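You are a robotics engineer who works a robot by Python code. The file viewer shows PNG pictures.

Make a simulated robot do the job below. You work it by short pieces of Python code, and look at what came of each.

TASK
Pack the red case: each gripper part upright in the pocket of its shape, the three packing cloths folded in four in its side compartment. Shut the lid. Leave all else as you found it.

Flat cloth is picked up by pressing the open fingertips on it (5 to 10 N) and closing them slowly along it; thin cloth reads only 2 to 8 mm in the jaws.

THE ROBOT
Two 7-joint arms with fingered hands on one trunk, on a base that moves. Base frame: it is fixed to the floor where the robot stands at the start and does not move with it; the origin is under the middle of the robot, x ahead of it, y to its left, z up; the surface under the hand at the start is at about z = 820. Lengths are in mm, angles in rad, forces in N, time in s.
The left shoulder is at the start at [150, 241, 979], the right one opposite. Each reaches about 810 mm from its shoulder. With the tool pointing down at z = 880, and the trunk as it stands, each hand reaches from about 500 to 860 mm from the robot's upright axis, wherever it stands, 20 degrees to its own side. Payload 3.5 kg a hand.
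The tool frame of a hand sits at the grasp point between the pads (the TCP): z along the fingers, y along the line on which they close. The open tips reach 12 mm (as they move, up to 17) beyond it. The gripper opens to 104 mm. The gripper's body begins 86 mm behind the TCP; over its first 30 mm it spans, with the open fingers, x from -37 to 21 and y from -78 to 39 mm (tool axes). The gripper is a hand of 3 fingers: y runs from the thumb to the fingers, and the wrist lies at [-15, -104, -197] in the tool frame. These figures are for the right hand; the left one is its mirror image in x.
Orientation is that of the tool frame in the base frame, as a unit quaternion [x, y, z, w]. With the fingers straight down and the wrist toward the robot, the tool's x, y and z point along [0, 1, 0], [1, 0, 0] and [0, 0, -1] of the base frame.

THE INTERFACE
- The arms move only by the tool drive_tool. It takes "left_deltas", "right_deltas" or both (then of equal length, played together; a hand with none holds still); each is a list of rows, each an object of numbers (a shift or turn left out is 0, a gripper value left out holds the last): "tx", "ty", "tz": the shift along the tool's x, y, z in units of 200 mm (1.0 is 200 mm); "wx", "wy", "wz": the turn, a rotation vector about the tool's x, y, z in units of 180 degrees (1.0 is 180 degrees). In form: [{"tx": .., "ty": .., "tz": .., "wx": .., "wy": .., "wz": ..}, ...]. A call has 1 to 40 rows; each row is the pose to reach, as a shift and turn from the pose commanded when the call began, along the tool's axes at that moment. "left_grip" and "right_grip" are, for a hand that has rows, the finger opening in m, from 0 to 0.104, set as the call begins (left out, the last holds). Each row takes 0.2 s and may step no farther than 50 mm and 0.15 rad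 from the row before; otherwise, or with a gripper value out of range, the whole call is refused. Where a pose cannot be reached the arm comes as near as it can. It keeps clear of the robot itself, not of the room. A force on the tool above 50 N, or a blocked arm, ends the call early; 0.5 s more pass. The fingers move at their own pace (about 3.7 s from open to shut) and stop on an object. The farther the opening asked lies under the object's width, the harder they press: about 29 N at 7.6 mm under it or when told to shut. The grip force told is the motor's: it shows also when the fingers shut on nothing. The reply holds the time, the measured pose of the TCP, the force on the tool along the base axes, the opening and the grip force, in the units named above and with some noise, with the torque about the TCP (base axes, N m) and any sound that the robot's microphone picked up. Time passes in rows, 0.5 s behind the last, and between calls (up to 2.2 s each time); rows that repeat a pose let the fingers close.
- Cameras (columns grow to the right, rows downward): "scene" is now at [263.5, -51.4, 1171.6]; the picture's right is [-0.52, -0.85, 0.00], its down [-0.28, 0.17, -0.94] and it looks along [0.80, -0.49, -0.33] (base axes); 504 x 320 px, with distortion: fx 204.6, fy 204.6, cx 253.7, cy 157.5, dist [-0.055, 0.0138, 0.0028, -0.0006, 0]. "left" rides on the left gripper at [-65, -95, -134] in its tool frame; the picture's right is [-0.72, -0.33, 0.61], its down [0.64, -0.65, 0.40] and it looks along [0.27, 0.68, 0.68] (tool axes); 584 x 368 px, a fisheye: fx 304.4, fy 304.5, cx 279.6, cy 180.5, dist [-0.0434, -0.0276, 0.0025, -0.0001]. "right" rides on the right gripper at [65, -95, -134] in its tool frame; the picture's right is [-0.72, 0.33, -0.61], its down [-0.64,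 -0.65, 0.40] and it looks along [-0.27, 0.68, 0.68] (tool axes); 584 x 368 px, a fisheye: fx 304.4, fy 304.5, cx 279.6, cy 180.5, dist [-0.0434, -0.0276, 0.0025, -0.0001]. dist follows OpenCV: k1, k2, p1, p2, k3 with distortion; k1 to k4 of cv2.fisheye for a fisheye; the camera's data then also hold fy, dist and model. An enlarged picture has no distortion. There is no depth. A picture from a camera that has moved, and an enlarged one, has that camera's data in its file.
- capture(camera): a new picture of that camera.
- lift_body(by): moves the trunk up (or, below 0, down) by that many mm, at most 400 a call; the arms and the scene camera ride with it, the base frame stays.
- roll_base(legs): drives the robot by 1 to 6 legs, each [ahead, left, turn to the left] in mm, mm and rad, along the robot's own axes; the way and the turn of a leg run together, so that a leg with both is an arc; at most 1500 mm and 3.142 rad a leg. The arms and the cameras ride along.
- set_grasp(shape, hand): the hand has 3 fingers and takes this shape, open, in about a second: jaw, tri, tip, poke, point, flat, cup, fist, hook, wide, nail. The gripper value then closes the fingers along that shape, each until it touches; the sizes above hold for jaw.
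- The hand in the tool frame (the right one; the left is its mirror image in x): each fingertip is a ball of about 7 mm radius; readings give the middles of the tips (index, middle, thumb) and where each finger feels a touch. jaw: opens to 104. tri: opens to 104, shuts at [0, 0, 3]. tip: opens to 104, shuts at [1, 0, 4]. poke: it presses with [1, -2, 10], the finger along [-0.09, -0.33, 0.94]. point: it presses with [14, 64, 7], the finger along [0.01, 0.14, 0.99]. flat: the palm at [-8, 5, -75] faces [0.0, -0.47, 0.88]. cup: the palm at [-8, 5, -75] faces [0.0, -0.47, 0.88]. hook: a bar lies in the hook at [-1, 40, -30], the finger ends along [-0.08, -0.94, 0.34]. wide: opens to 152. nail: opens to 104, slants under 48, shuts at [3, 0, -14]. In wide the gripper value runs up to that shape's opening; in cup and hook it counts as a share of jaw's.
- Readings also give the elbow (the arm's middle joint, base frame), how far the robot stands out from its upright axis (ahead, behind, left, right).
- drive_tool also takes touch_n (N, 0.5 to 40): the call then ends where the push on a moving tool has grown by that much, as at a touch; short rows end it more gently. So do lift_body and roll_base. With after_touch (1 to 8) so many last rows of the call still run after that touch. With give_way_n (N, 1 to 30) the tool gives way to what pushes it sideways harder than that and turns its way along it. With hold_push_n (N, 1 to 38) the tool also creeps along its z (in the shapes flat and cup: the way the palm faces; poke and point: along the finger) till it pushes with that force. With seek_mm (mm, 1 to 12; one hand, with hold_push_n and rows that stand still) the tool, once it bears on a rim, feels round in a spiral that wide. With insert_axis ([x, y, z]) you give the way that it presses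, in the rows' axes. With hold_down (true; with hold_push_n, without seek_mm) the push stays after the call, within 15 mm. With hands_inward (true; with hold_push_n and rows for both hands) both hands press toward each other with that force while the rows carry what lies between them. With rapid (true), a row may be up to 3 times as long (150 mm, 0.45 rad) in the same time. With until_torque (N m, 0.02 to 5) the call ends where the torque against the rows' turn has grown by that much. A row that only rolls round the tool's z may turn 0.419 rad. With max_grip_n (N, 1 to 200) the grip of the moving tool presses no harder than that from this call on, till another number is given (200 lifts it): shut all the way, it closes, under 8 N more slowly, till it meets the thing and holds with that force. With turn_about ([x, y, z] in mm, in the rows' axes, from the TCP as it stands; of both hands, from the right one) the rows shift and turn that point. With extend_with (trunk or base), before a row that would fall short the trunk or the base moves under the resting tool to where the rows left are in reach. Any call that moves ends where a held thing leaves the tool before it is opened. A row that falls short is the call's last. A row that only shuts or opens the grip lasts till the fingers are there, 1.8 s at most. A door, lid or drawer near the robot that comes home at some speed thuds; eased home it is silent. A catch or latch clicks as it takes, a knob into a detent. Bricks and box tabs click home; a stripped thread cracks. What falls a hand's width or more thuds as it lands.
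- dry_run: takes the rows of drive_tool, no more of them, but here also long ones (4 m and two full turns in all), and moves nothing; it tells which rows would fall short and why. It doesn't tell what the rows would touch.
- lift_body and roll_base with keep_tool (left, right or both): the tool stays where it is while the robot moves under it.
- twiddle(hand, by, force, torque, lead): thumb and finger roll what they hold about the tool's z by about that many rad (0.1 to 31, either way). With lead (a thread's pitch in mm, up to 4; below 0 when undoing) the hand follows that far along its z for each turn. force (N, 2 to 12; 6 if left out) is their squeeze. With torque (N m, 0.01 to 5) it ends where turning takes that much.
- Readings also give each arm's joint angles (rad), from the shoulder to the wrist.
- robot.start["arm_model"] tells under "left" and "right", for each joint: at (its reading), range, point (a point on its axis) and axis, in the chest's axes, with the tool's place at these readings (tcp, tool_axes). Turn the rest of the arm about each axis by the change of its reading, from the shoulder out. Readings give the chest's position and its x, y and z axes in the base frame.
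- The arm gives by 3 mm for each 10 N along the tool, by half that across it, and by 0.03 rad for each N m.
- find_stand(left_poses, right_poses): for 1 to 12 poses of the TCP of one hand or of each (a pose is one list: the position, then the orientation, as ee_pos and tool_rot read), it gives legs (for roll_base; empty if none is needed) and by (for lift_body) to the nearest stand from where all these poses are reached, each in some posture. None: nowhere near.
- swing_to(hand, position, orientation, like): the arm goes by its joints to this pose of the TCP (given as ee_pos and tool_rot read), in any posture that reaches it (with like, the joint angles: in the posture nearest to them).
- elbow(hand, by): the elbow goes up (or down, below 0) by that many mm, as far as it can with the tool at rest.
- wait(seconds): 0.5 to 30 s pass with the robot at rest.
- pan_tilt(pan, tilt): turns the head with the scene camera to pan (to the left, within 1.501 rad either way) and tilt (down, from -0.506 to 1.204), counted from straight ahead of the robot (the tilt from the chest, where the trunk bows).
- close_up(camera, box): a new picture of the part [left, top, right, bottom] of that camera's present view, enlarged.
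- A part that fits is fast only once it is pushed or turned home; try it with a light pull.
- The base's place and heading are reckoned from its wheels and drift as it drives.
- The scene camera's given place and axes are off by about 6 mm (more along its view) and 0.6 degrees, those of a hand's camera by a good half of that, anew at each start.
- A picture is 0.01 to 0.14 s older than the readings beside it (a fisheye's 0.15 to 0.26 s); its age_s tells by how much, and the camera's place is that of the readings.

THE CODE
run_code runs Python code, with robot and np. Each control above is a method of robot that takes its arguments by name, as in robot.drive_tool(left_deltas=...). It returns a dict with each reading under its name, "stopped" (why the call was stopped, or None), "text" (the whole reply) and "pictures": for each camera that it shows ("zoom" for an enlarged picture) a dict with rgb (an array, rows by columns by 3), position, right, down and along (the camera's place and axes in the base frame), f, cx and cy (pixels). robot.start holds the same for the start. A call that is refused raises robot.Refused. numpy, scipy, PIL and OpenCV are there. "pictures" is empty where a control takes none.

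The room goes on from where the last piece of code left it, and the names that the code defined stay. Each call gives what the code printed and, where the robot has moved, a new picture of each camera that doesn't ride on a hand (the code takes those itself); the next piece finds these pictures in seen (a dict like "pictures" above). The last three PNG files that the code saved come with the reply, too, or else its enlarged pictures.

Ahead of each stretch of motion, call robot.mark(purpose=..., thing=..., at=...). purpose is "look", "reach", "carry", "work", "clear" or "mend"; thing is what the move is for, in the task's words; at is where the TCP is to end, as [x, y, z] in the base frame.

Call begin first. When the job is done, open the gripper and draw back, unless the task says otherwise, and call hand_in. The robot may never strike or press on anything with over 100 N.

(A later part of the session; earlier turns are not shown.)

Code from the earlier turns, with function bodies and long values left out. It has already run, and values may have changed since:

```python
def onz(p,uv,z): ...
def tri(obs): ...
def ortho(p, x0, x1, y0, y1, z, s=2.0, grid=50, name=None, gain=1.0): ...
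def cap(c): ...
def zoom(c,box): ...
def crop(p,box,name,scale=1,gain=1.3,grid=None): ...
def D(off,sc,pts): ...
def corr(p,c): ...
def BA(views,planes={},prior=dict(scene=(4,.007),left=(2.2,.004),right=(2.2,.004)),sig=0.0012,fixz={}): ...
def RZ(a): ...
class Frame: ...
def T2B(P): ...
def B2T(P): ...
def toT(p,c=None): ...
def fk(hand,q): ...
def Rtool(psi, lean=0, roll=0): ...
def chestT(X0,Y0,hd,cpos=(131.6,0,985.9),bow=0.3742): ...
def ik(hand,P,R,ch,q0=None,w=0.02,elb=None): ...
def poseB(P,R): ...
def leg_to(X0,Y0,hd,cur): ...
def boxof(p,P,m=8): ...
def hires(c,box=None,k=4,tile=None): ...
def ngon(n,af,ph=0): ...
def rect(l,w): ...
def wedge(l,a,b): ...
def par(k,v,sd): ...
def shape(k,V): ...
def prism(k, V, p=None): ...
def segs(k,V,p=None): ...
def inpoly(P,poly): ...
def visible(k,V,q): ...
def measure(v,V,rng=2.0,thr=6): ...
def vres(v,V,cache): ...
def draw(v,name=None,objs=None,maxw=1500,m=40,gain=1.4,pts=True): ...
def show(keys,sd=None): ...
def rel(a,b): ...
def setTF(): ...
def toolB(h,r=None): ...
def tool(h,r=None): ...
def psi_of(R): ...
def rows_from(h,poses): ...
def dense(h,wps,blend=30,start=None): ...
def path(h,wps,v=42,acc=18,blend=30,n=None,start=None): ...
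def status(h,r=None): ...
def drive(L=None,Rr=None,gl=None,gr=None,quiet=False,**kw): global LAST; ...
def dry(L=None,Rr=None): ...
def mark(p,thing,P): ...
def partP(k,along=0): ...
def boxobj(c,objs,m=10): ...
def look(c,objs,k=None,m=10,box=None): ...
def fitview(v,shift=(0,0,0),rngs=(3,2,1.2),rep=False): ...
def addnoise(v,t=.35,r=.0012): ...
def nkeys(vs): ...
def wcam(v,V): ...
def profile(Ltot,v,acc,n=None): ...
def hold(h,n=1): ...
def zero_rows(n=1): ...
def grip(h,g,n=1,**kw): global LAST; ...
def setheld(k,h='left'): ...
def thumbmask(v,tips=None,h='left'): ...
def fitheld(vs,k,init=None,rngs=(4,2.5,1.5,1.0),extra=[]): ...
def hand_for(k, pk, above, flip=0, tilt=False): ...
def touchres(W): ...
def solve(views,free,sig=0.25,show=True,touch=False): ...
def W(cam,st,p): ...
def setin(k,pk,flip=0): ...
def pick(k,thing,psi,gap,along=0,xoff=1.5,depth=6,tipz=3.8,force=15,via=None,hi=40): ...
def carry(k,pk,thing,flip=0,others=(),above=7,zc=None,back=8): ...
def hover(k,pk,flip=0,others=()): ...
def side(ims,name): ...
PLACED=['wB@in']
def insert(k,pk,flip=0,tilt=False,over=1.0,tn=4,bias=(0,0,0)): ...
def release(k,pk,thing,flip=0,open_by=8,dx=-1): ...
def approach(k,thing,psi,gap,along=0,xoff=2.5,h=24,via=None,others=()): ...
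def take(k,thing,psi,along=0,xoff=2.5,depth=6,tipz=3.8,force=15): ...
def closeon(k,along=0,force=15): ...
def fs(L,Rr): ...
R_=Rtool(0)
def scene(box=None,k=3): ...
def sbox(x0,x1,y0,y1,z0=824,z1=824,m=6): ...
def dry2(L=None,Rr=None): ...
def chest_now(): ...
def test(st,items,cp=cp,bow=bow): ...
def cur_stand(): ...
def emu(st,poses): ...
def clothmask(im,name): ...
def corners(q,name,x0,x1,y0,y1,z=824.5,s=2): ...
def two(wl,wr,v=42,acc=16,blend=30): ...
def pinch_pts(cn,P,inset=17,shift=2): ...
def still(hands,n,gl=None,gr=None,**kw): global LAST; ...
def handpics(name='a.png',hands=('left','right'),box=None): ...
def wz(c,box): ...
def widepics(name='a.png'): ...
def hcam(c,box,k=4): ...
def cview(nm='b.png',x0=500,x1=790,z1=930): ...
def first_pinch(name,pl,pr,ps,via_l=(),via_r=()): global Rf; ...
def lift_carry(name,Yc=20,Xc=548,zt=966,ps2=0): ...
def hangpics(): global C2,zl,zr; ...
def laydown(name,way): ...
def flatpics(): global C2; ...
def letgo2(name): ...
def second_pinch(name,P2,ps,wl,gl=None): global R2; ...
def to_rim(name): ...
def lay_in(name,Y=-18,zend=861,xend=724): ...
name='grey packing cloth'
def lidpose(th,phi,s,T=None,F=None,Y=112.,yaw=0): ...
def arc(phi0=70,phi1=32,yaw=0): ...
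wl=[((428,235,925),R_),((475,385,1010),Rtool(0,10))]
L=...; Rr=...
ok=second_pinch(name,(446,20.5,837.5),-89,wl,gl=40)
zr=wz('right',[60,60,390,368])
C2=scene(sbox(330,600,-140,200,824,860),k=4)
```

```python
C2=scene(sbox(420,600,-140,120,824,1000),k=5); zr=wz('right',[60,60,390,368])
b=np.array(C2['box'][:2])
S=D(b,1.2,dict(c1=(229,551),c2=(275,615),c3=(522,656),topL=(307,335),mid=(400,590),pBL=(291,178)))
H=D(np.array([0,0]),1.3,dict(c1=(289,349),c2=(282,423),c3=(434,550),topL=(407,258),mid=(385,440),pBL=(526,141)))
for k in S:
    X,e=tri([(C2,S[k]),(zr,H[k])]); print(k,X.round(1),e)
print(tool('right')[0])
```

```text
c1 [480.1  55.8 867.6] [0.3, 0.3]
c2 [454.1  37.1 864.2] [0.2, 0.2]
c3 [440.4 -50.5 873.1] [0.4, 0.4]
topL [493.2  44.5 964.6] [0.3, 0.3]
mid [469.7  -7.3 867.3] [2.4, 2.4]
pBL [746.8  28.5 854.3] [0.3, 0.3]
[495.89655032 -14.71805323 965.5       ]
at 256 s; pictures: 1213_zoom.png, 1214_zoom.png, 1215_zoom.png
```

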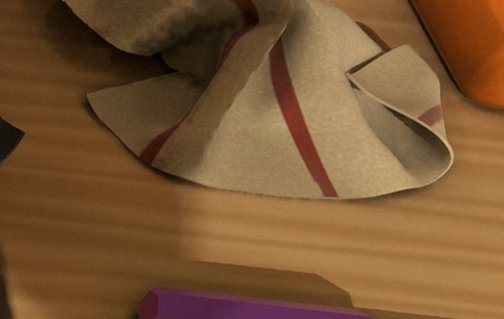

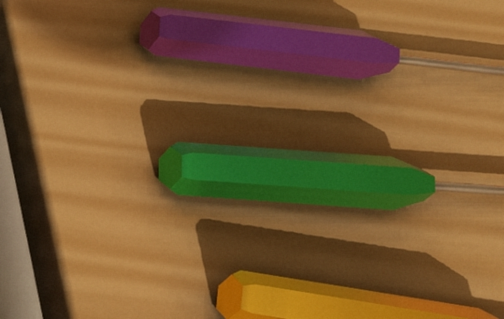

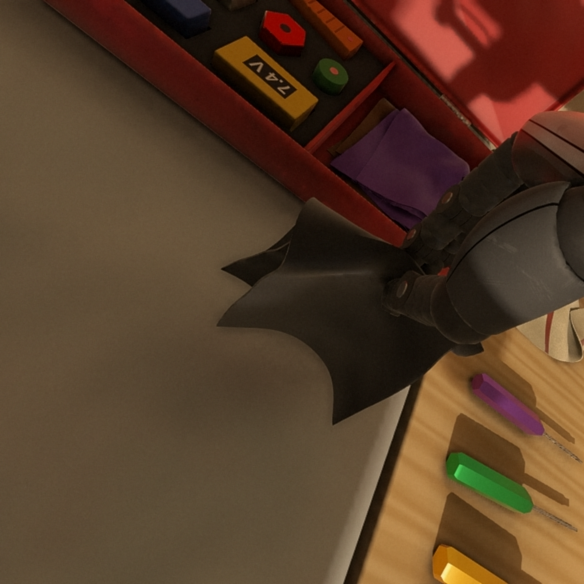

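```python
mark('carry',name,(718,-15,866)); lay_in(name,Y=-15,zend=866,xend=718)
```

```text
19 every row is in reach
t=260.0 right P=[717.9 -15.4 865.5] psi=-0.3 zax=[-0.001  0.003 -1.   ] F=[ 0.  -0.1  1.5] gap=0.0 gf=25.3 tips=[[4.9, 1.3, 3.4], [-6.6, 2.4, 3.8], [0.0, -14.9, 2.8]] elbow=[ 381. -178. 1118.] q=[1.86, 0.18, -1.93, 0.89, -1.8, 0.88, -2.24] stop=None
    ["right joints allow a turn about the tool's z of: [0.698, -0.349]"]
at 260 s; pictures: scene, b.png, a.png
```

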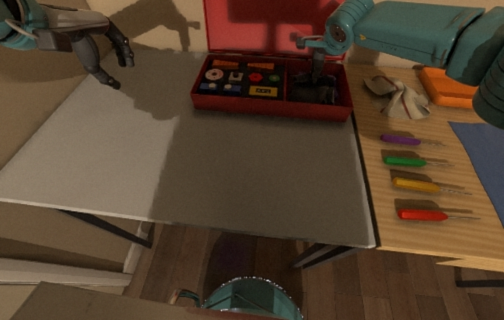

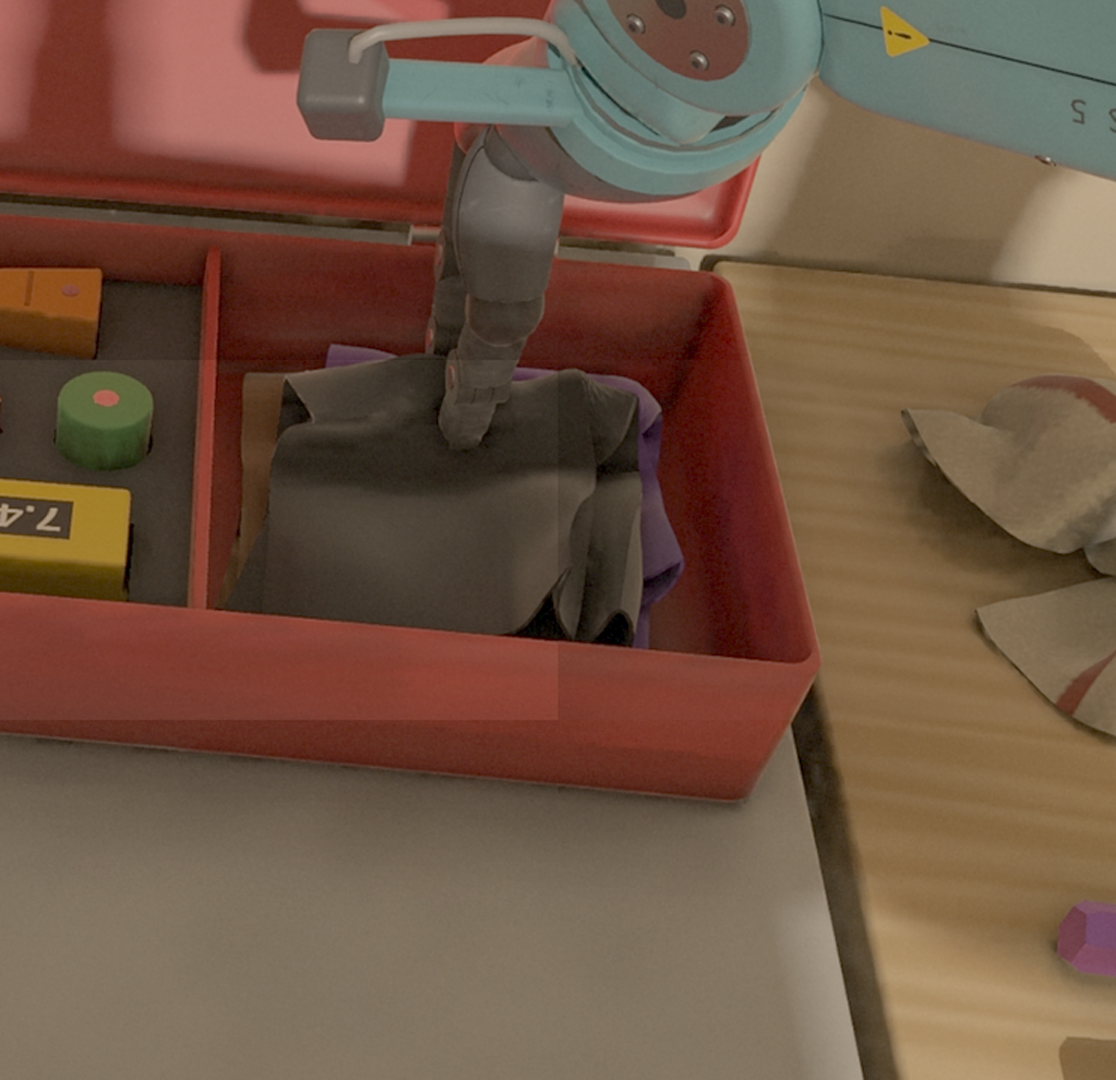

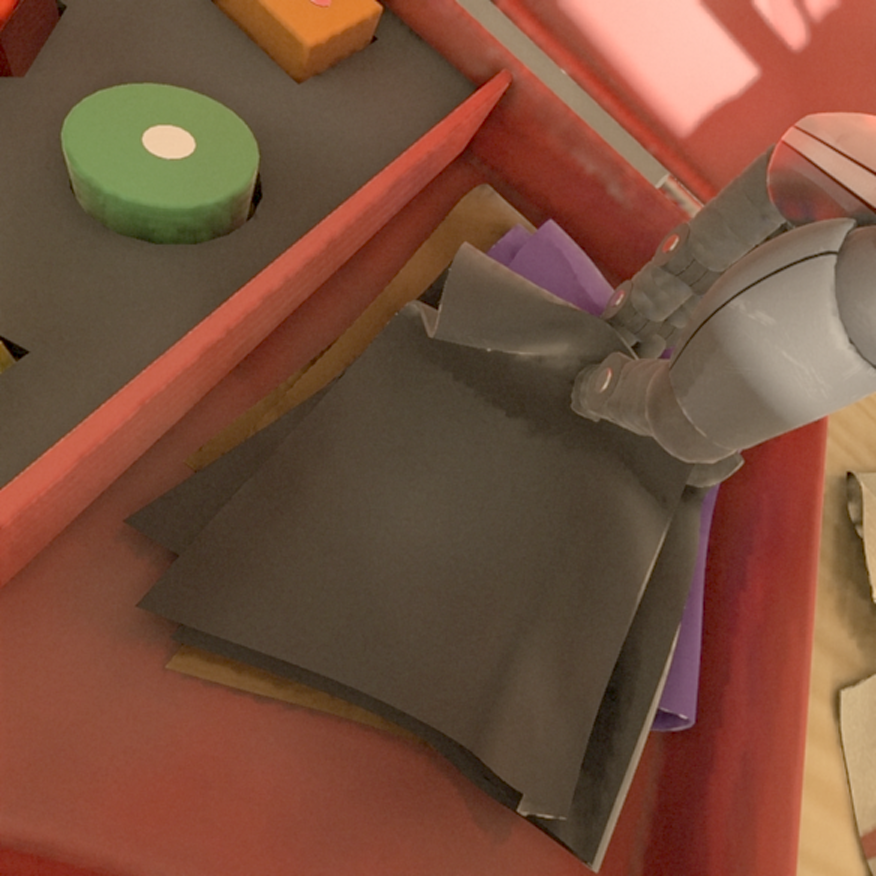

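```python
P0,_=tool('right')
way=[(0,0,-3),(-1,0,-4),(-2,0,-4),(-3,0,-3),(-3,0,3),(-4,0,16),(-8,0,36),(-18,0,56),(-28,0,66),(-30,0,68)]
Rr=[(P0+np.array(w),R_) for w in way]
t=dry2(None,Rr); print(t)
if 'every row' in t:
    mark('clear',name,Rr[-1][0]); drive(None,Rr,gr=32)
C2=cview(); zr=wz('right',[60,100,390,368]); crop(zr,[0,0,600,600],'a.png',1.5,gain=1.8);
```

```text
every row is in reach
t=262.6 right P=[687.6 -15.6 933.6] psi=0.2 zax=[ 0.001  0.002 -1.   ] F=[-0.3 -0.3  0.5] gap=33.3 gf=0.1 tips=[[5.1, 23.1, 3.5], [-11.6, 22.9, 4.4], [0.1, -23.8, 2.9]] elbow=[ 371. -209. 1170.] q=[2.04, 0.29, -1.95, 1.16, -1.77, 0.98, -2.14] stop=None
    ["right joints allow a turn about the tool's z of: [0.873, -0.524]"]
at 263 s; pictures: scene, b.png, a.png
```

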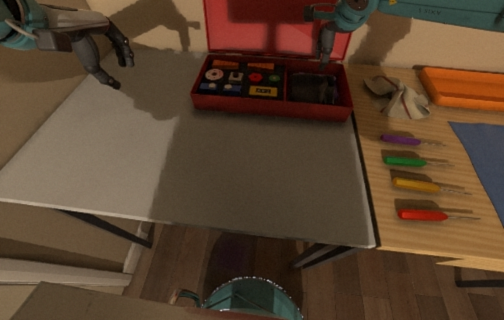

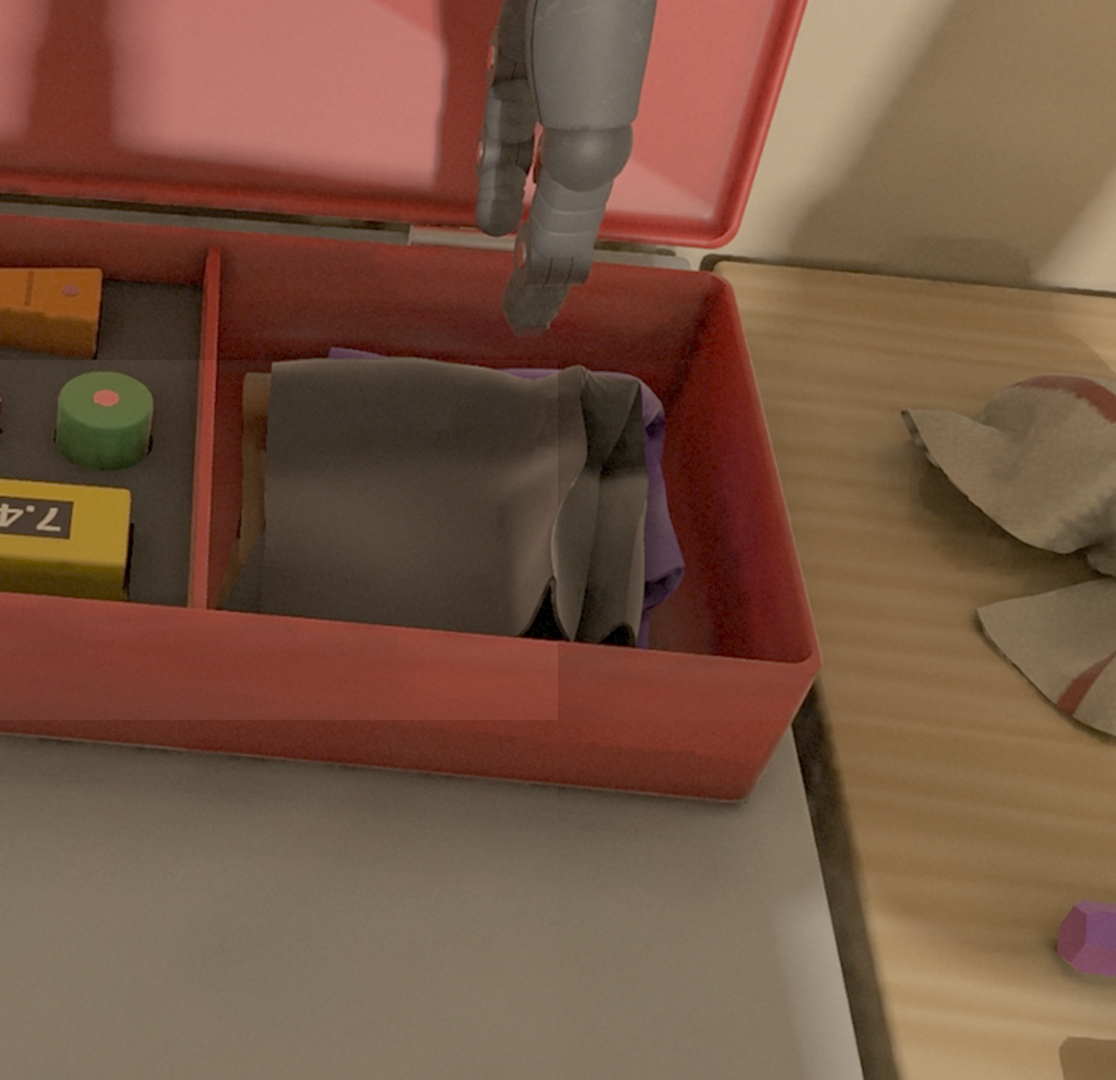

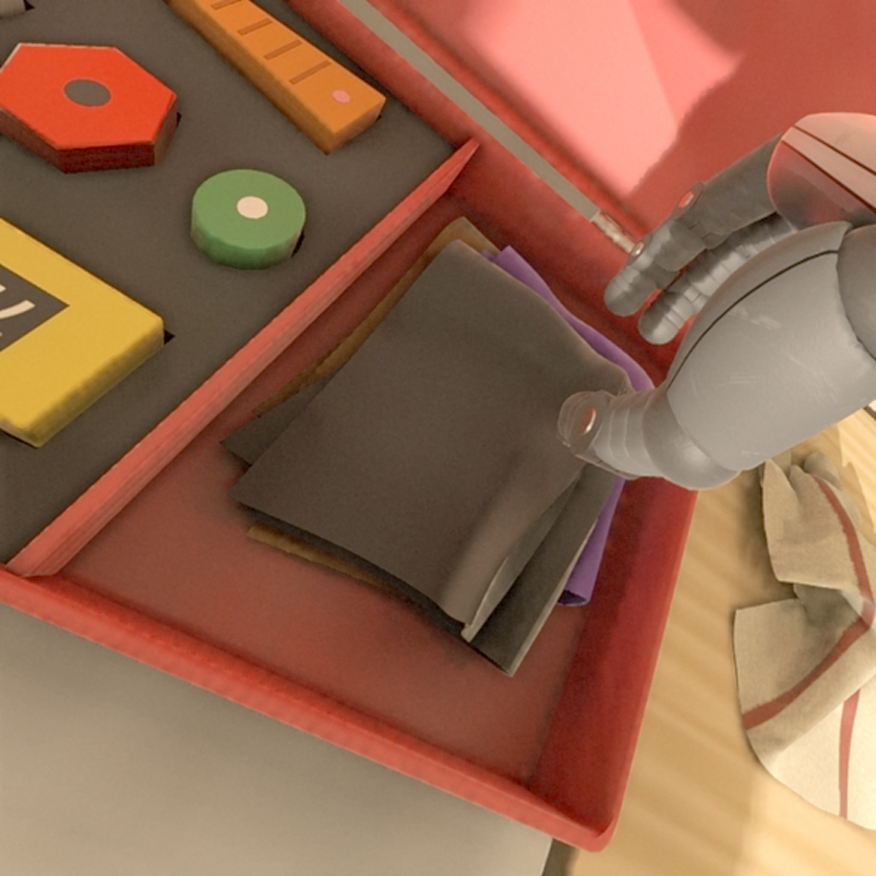

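```python
b=np.array(C2['box'][:2])
S=D(b,1.5,dict(foldL=(272,363),peakR=(581,366),ridge=(553,577),purp=(331,349),brown=(245,375),rimFR=(812,662),div=(213,250)))
H=D(np.array([0,0]),1.5,dict(foldL=(458,240),peakR=(625,375),ridge=(464,628),purp=(509,246),brown=(464,218),rimFR=(600,842),div=(474,141)))
for k in S:
    X,e=tri([(C2,S[k]),(zr,H[k])]); print(k,X.round(1),e)
look('scene',PLACED)
```

```text
foldL [733.4  48.  858.7] [0.5, 0.5]
peakR [721.1 -49.3 875.9] [0.3, 0.3]
ridge [611.2 -31.2 878.5] [0.6, 0.6]
purp [752.9  27.4 853.2] [0.0, 0.0]
brown [764.6  53.7 831.8] [0.9, 0.9]
rimFR [ 582.2 -100.6  881.3] [0.6, 0.6]
div [769.6  71.9 876.4] [0.1, 0.1]
at 263 s; pictures: 1243_zoom.png, 1244_zoom.png, 1245_zoom.png
```

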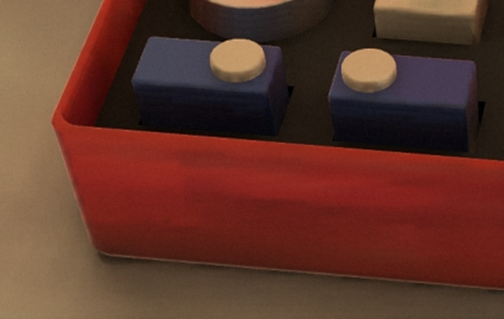

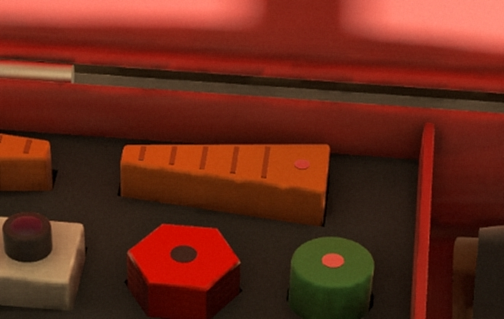

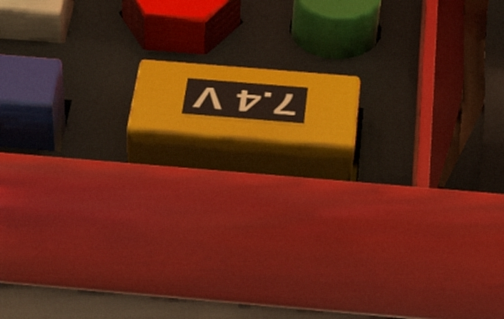

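```python
Cs=scene(sbox(590,760,-95,10,835,885),k=6); crop(Cs,Cs['box'],'b.png',3,gain=2.3)
z1=wz('right',[190,220,310,340]); z2=wz('right',[220,180,340,300])
side([crop(z,[0,0,600,600],None,1.3,gain=2.0) for z in(z1,z2)],'a.png')
draw(look('scene',PLACED),'c.png');
```

```text
at 263 s; pictures: b.png, a.png, c.png
```

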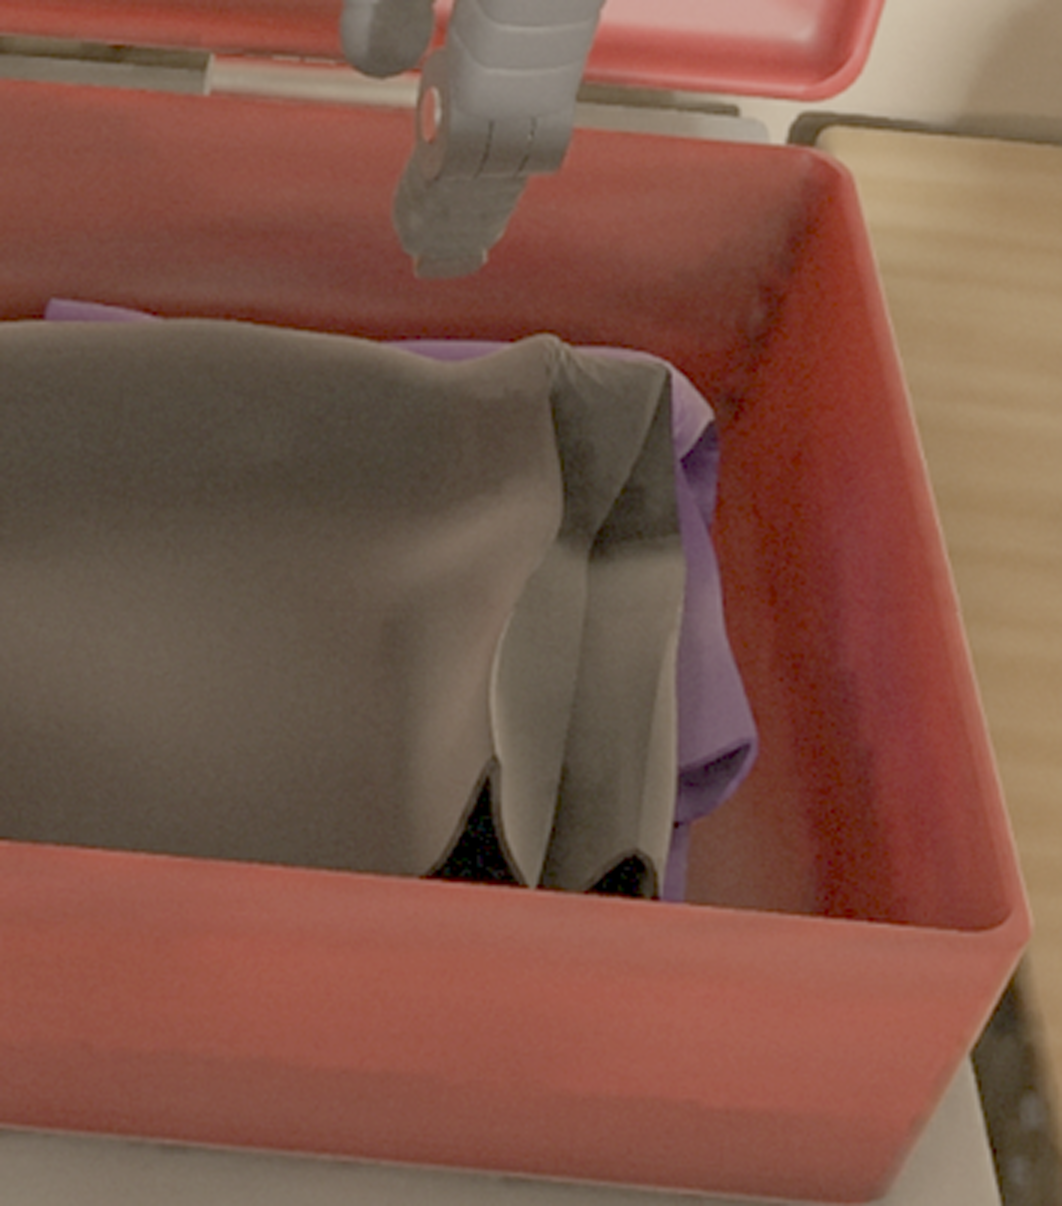

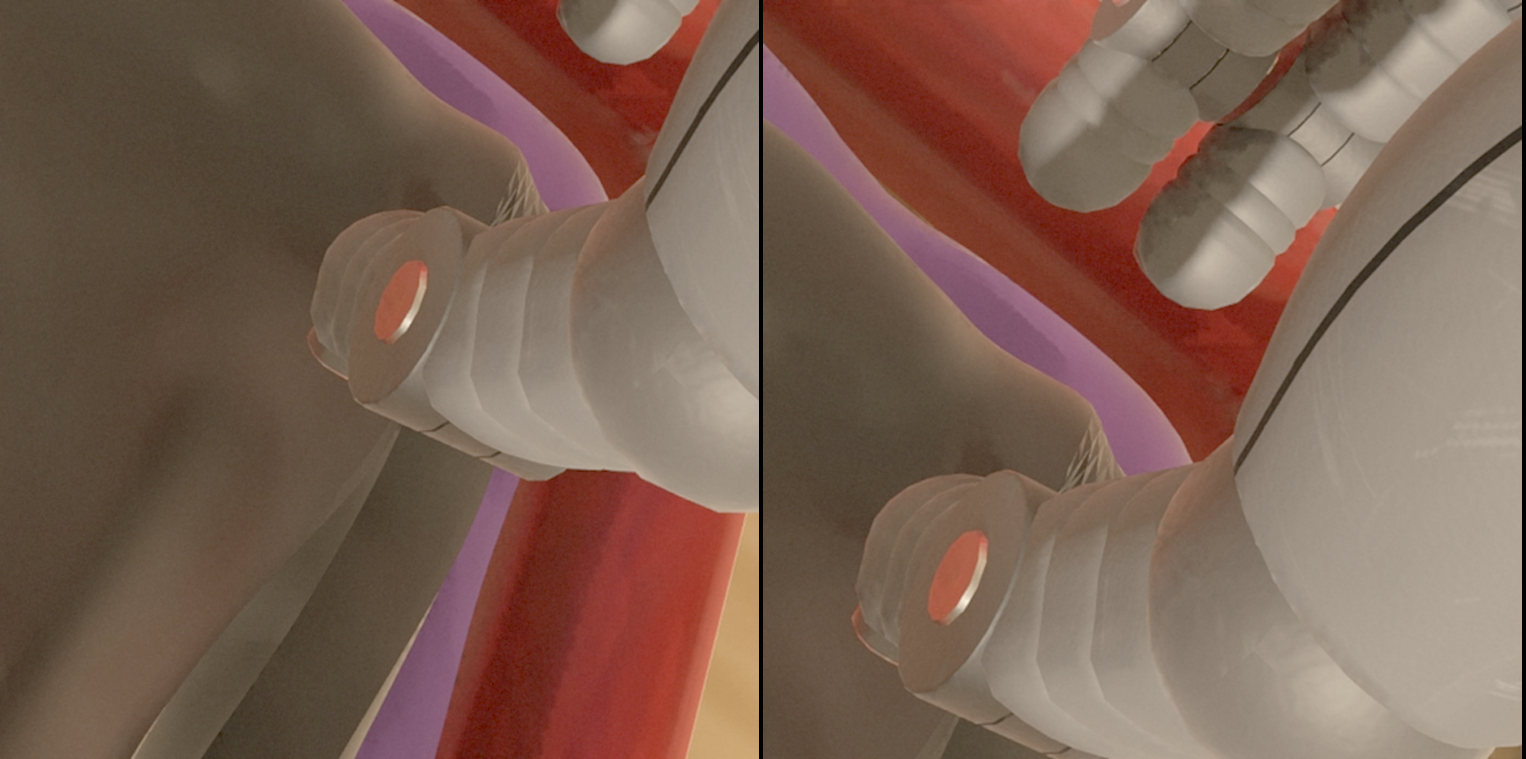

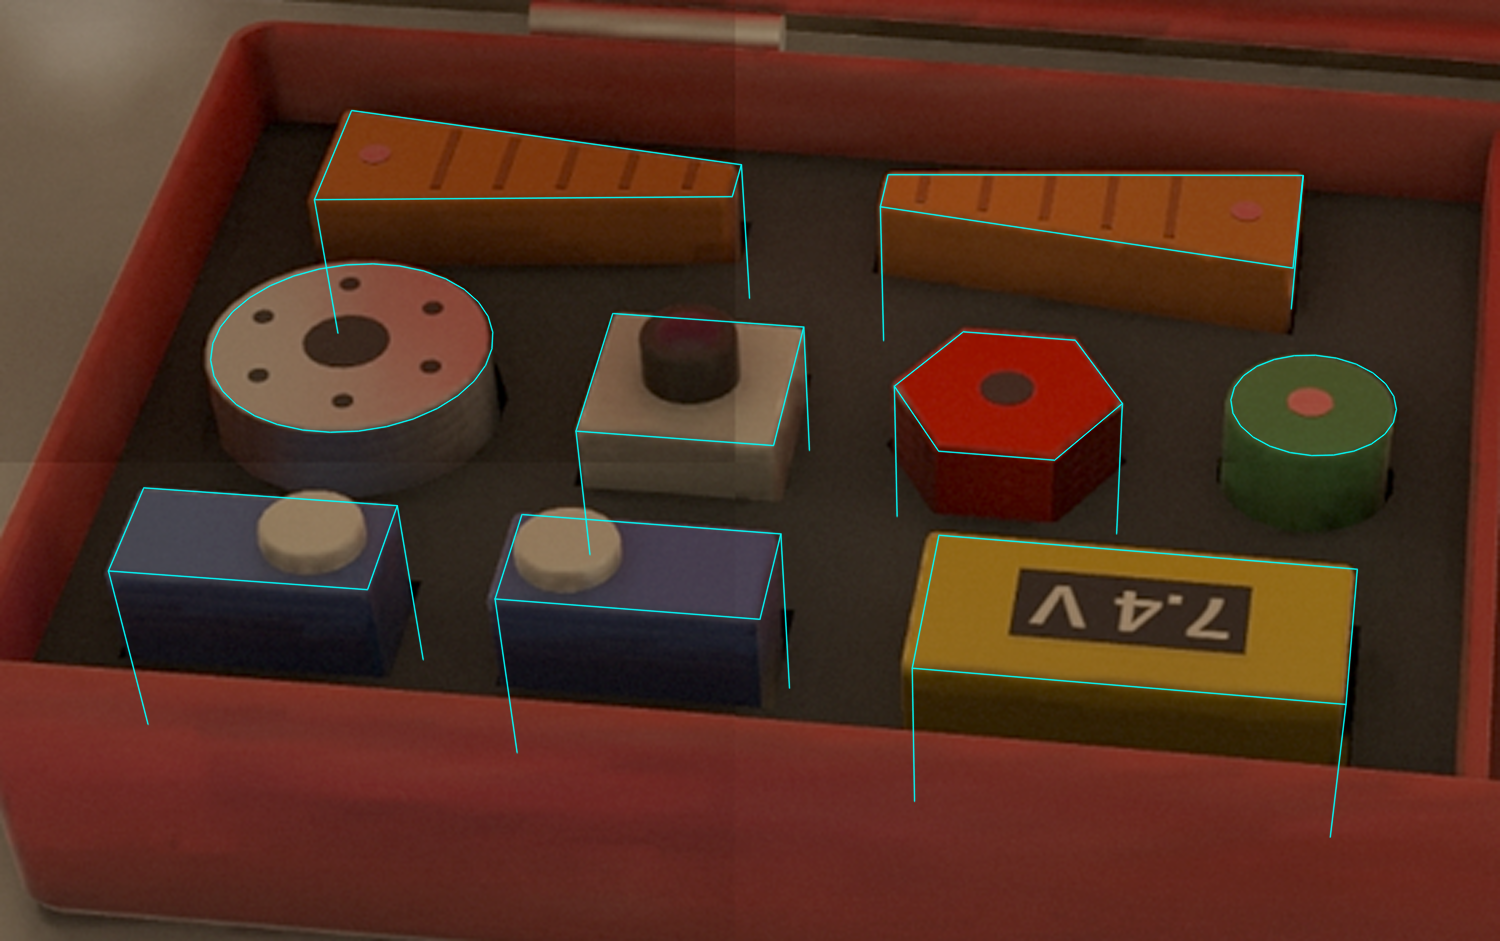

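```python
Rs=Rtool(-9.5,4)
A1=path('right',[((668,-32,897),Rs)],v=9,acc=4)
stroke=[((667.5,-34,891),Rs),((667,-38,884),Rs),((666,-43,877),Rs),((665,-49,871),Rs),((664.5,-54,867),Rs),((664,-57,865),Rs)]
Rr=A1+[(np.array(p,float),r) for p,r in stroke]
t=dry2(None,Rr); print(len(Rr),t)
if 'every row' in t:
    mark('work',name,Rr[-1][0]); drive(None,Rr,gr=74)
C2=cview(); zr=wz('right',[60,100,390,368]); crop(zr,[0,0,600,600],'a.png',1.5,gain=1.8);
```

```text
15 every row is in reach
t=265.9 right P=[664.  -56.8 865.3] psi=-9.4 zax=[ 0.068 -0.013 -0.998] F=[-0.6  0.2  0.6] gap=73.8 gf=0.1 tips=[[6.1, 43.6, 3.7], [-11.6, 43.3, 3.9], [-0.6, -45.6, 3.5]] elbow=[ 365. -243. 1151.] q=[1.99, 0.39, -2.08, 1.42, -2.08, 0.97, -1.67] stop=None
    ["right joints allow a turn about the tool's z of: [1.222, -0.698]"]
at 266 s; pictures: scene, b.png, a.png
```

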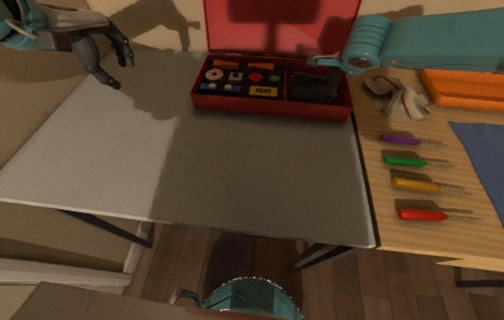

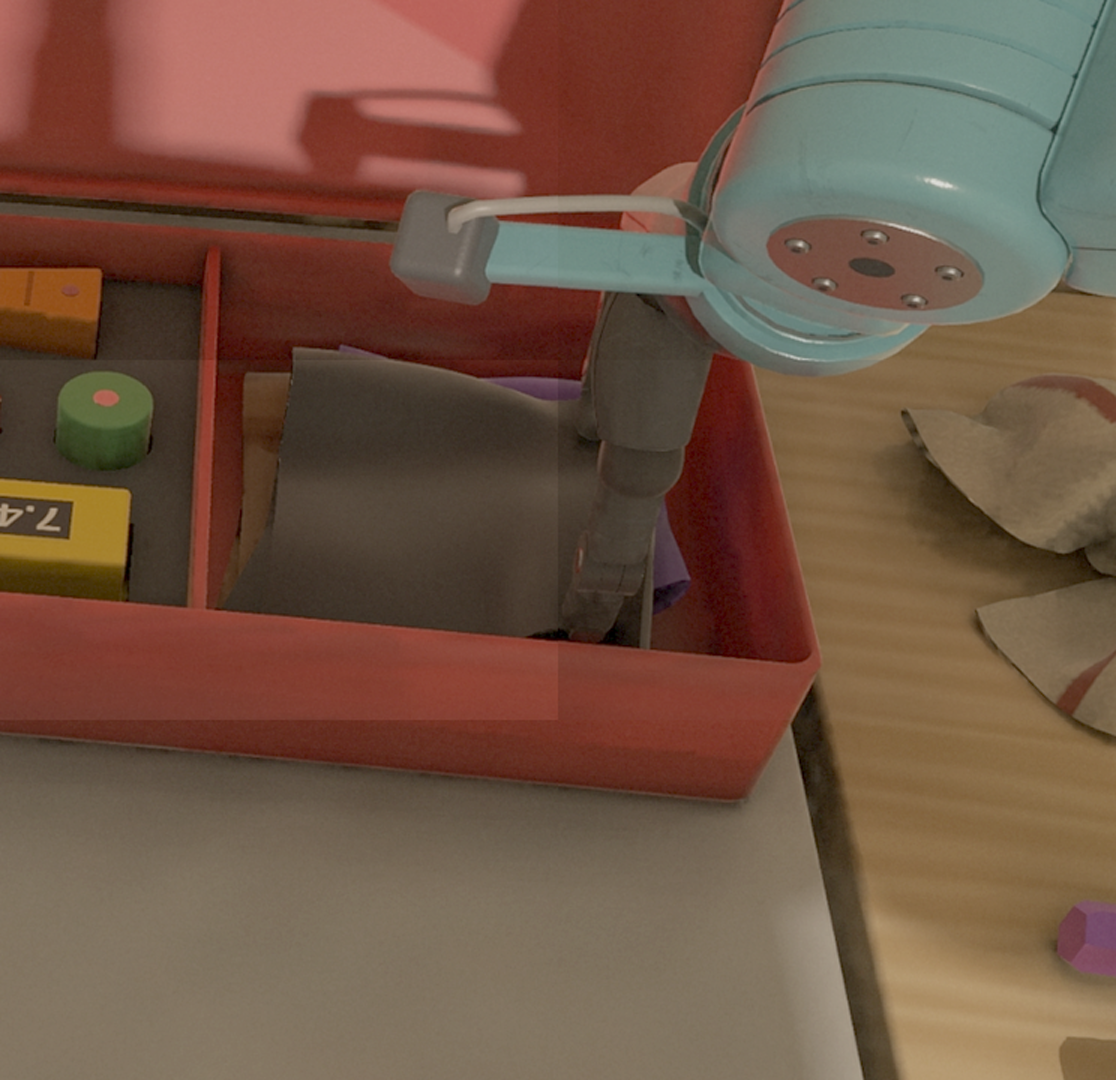

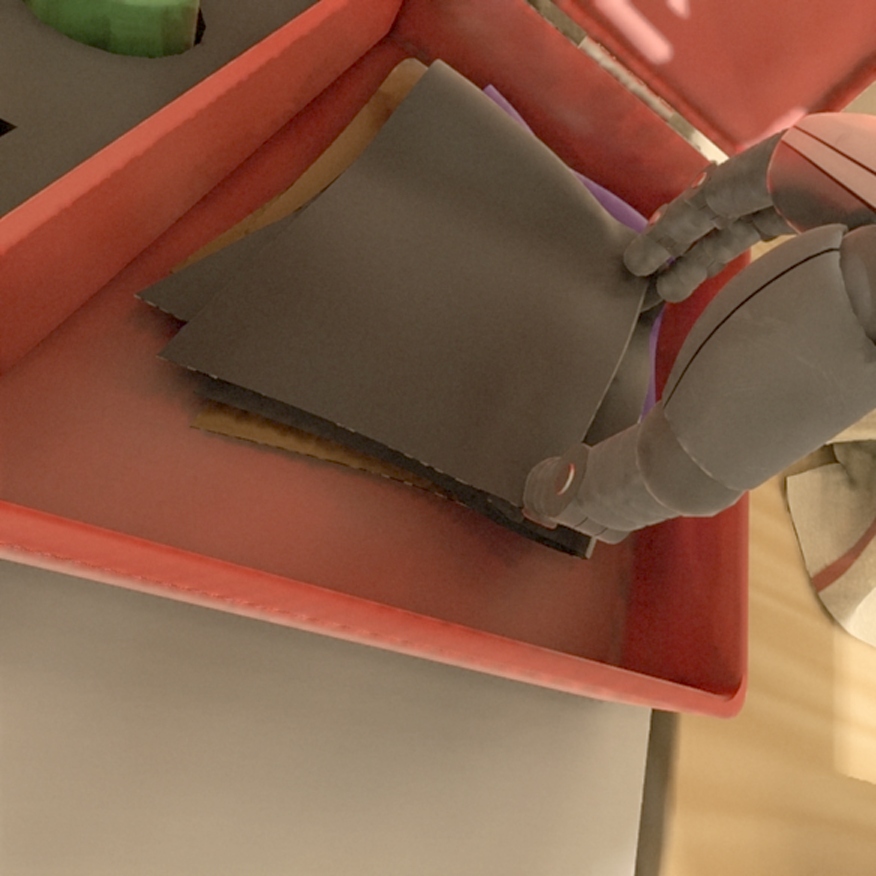

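```python
P0,R0=tool('right')
Rr=path('right',[(P0+[0,0,62],Rs),((600,-85,955),Rtool(-5,6)),((480,-150,965),Rtool(0,10))],v=36,acc=9,blend=25)
t=dry2(None,Rr); print(len(Rr),t)
if 'every row' in t:
    mark('clear',name,Rr[-1][0]); drive(None,Rr)
C2=cview(); zr=wz('right',[100,0,330,200]); crop(zr,[0,0,600,600],'a.png',1.5,gain=1.8);
```

```text
13 every row is in reach
t=268.8 right P=[ 479.6 -149.4  965.4] psi=-0.3 zax=[ 0.172 -0.    -0.985] F=[-0.7  0.2  1. ] gap=73.8 gf=0.0 tips=[[6.1, 43.6, 3.7], [-11.6, 43.3, 3.9], [-0.6, -45.6, 3.5]] elbow=[ 215. -409. 1188.] q=[2.43, 1.1, -2.14, 2.4, -2.2, 1.17, -1.69] stop=None
    ["right joints allow a turn about the tool's z of: [5.236, -0.698]"]
at 269 s; pictures: scene, b.png, a.png
```

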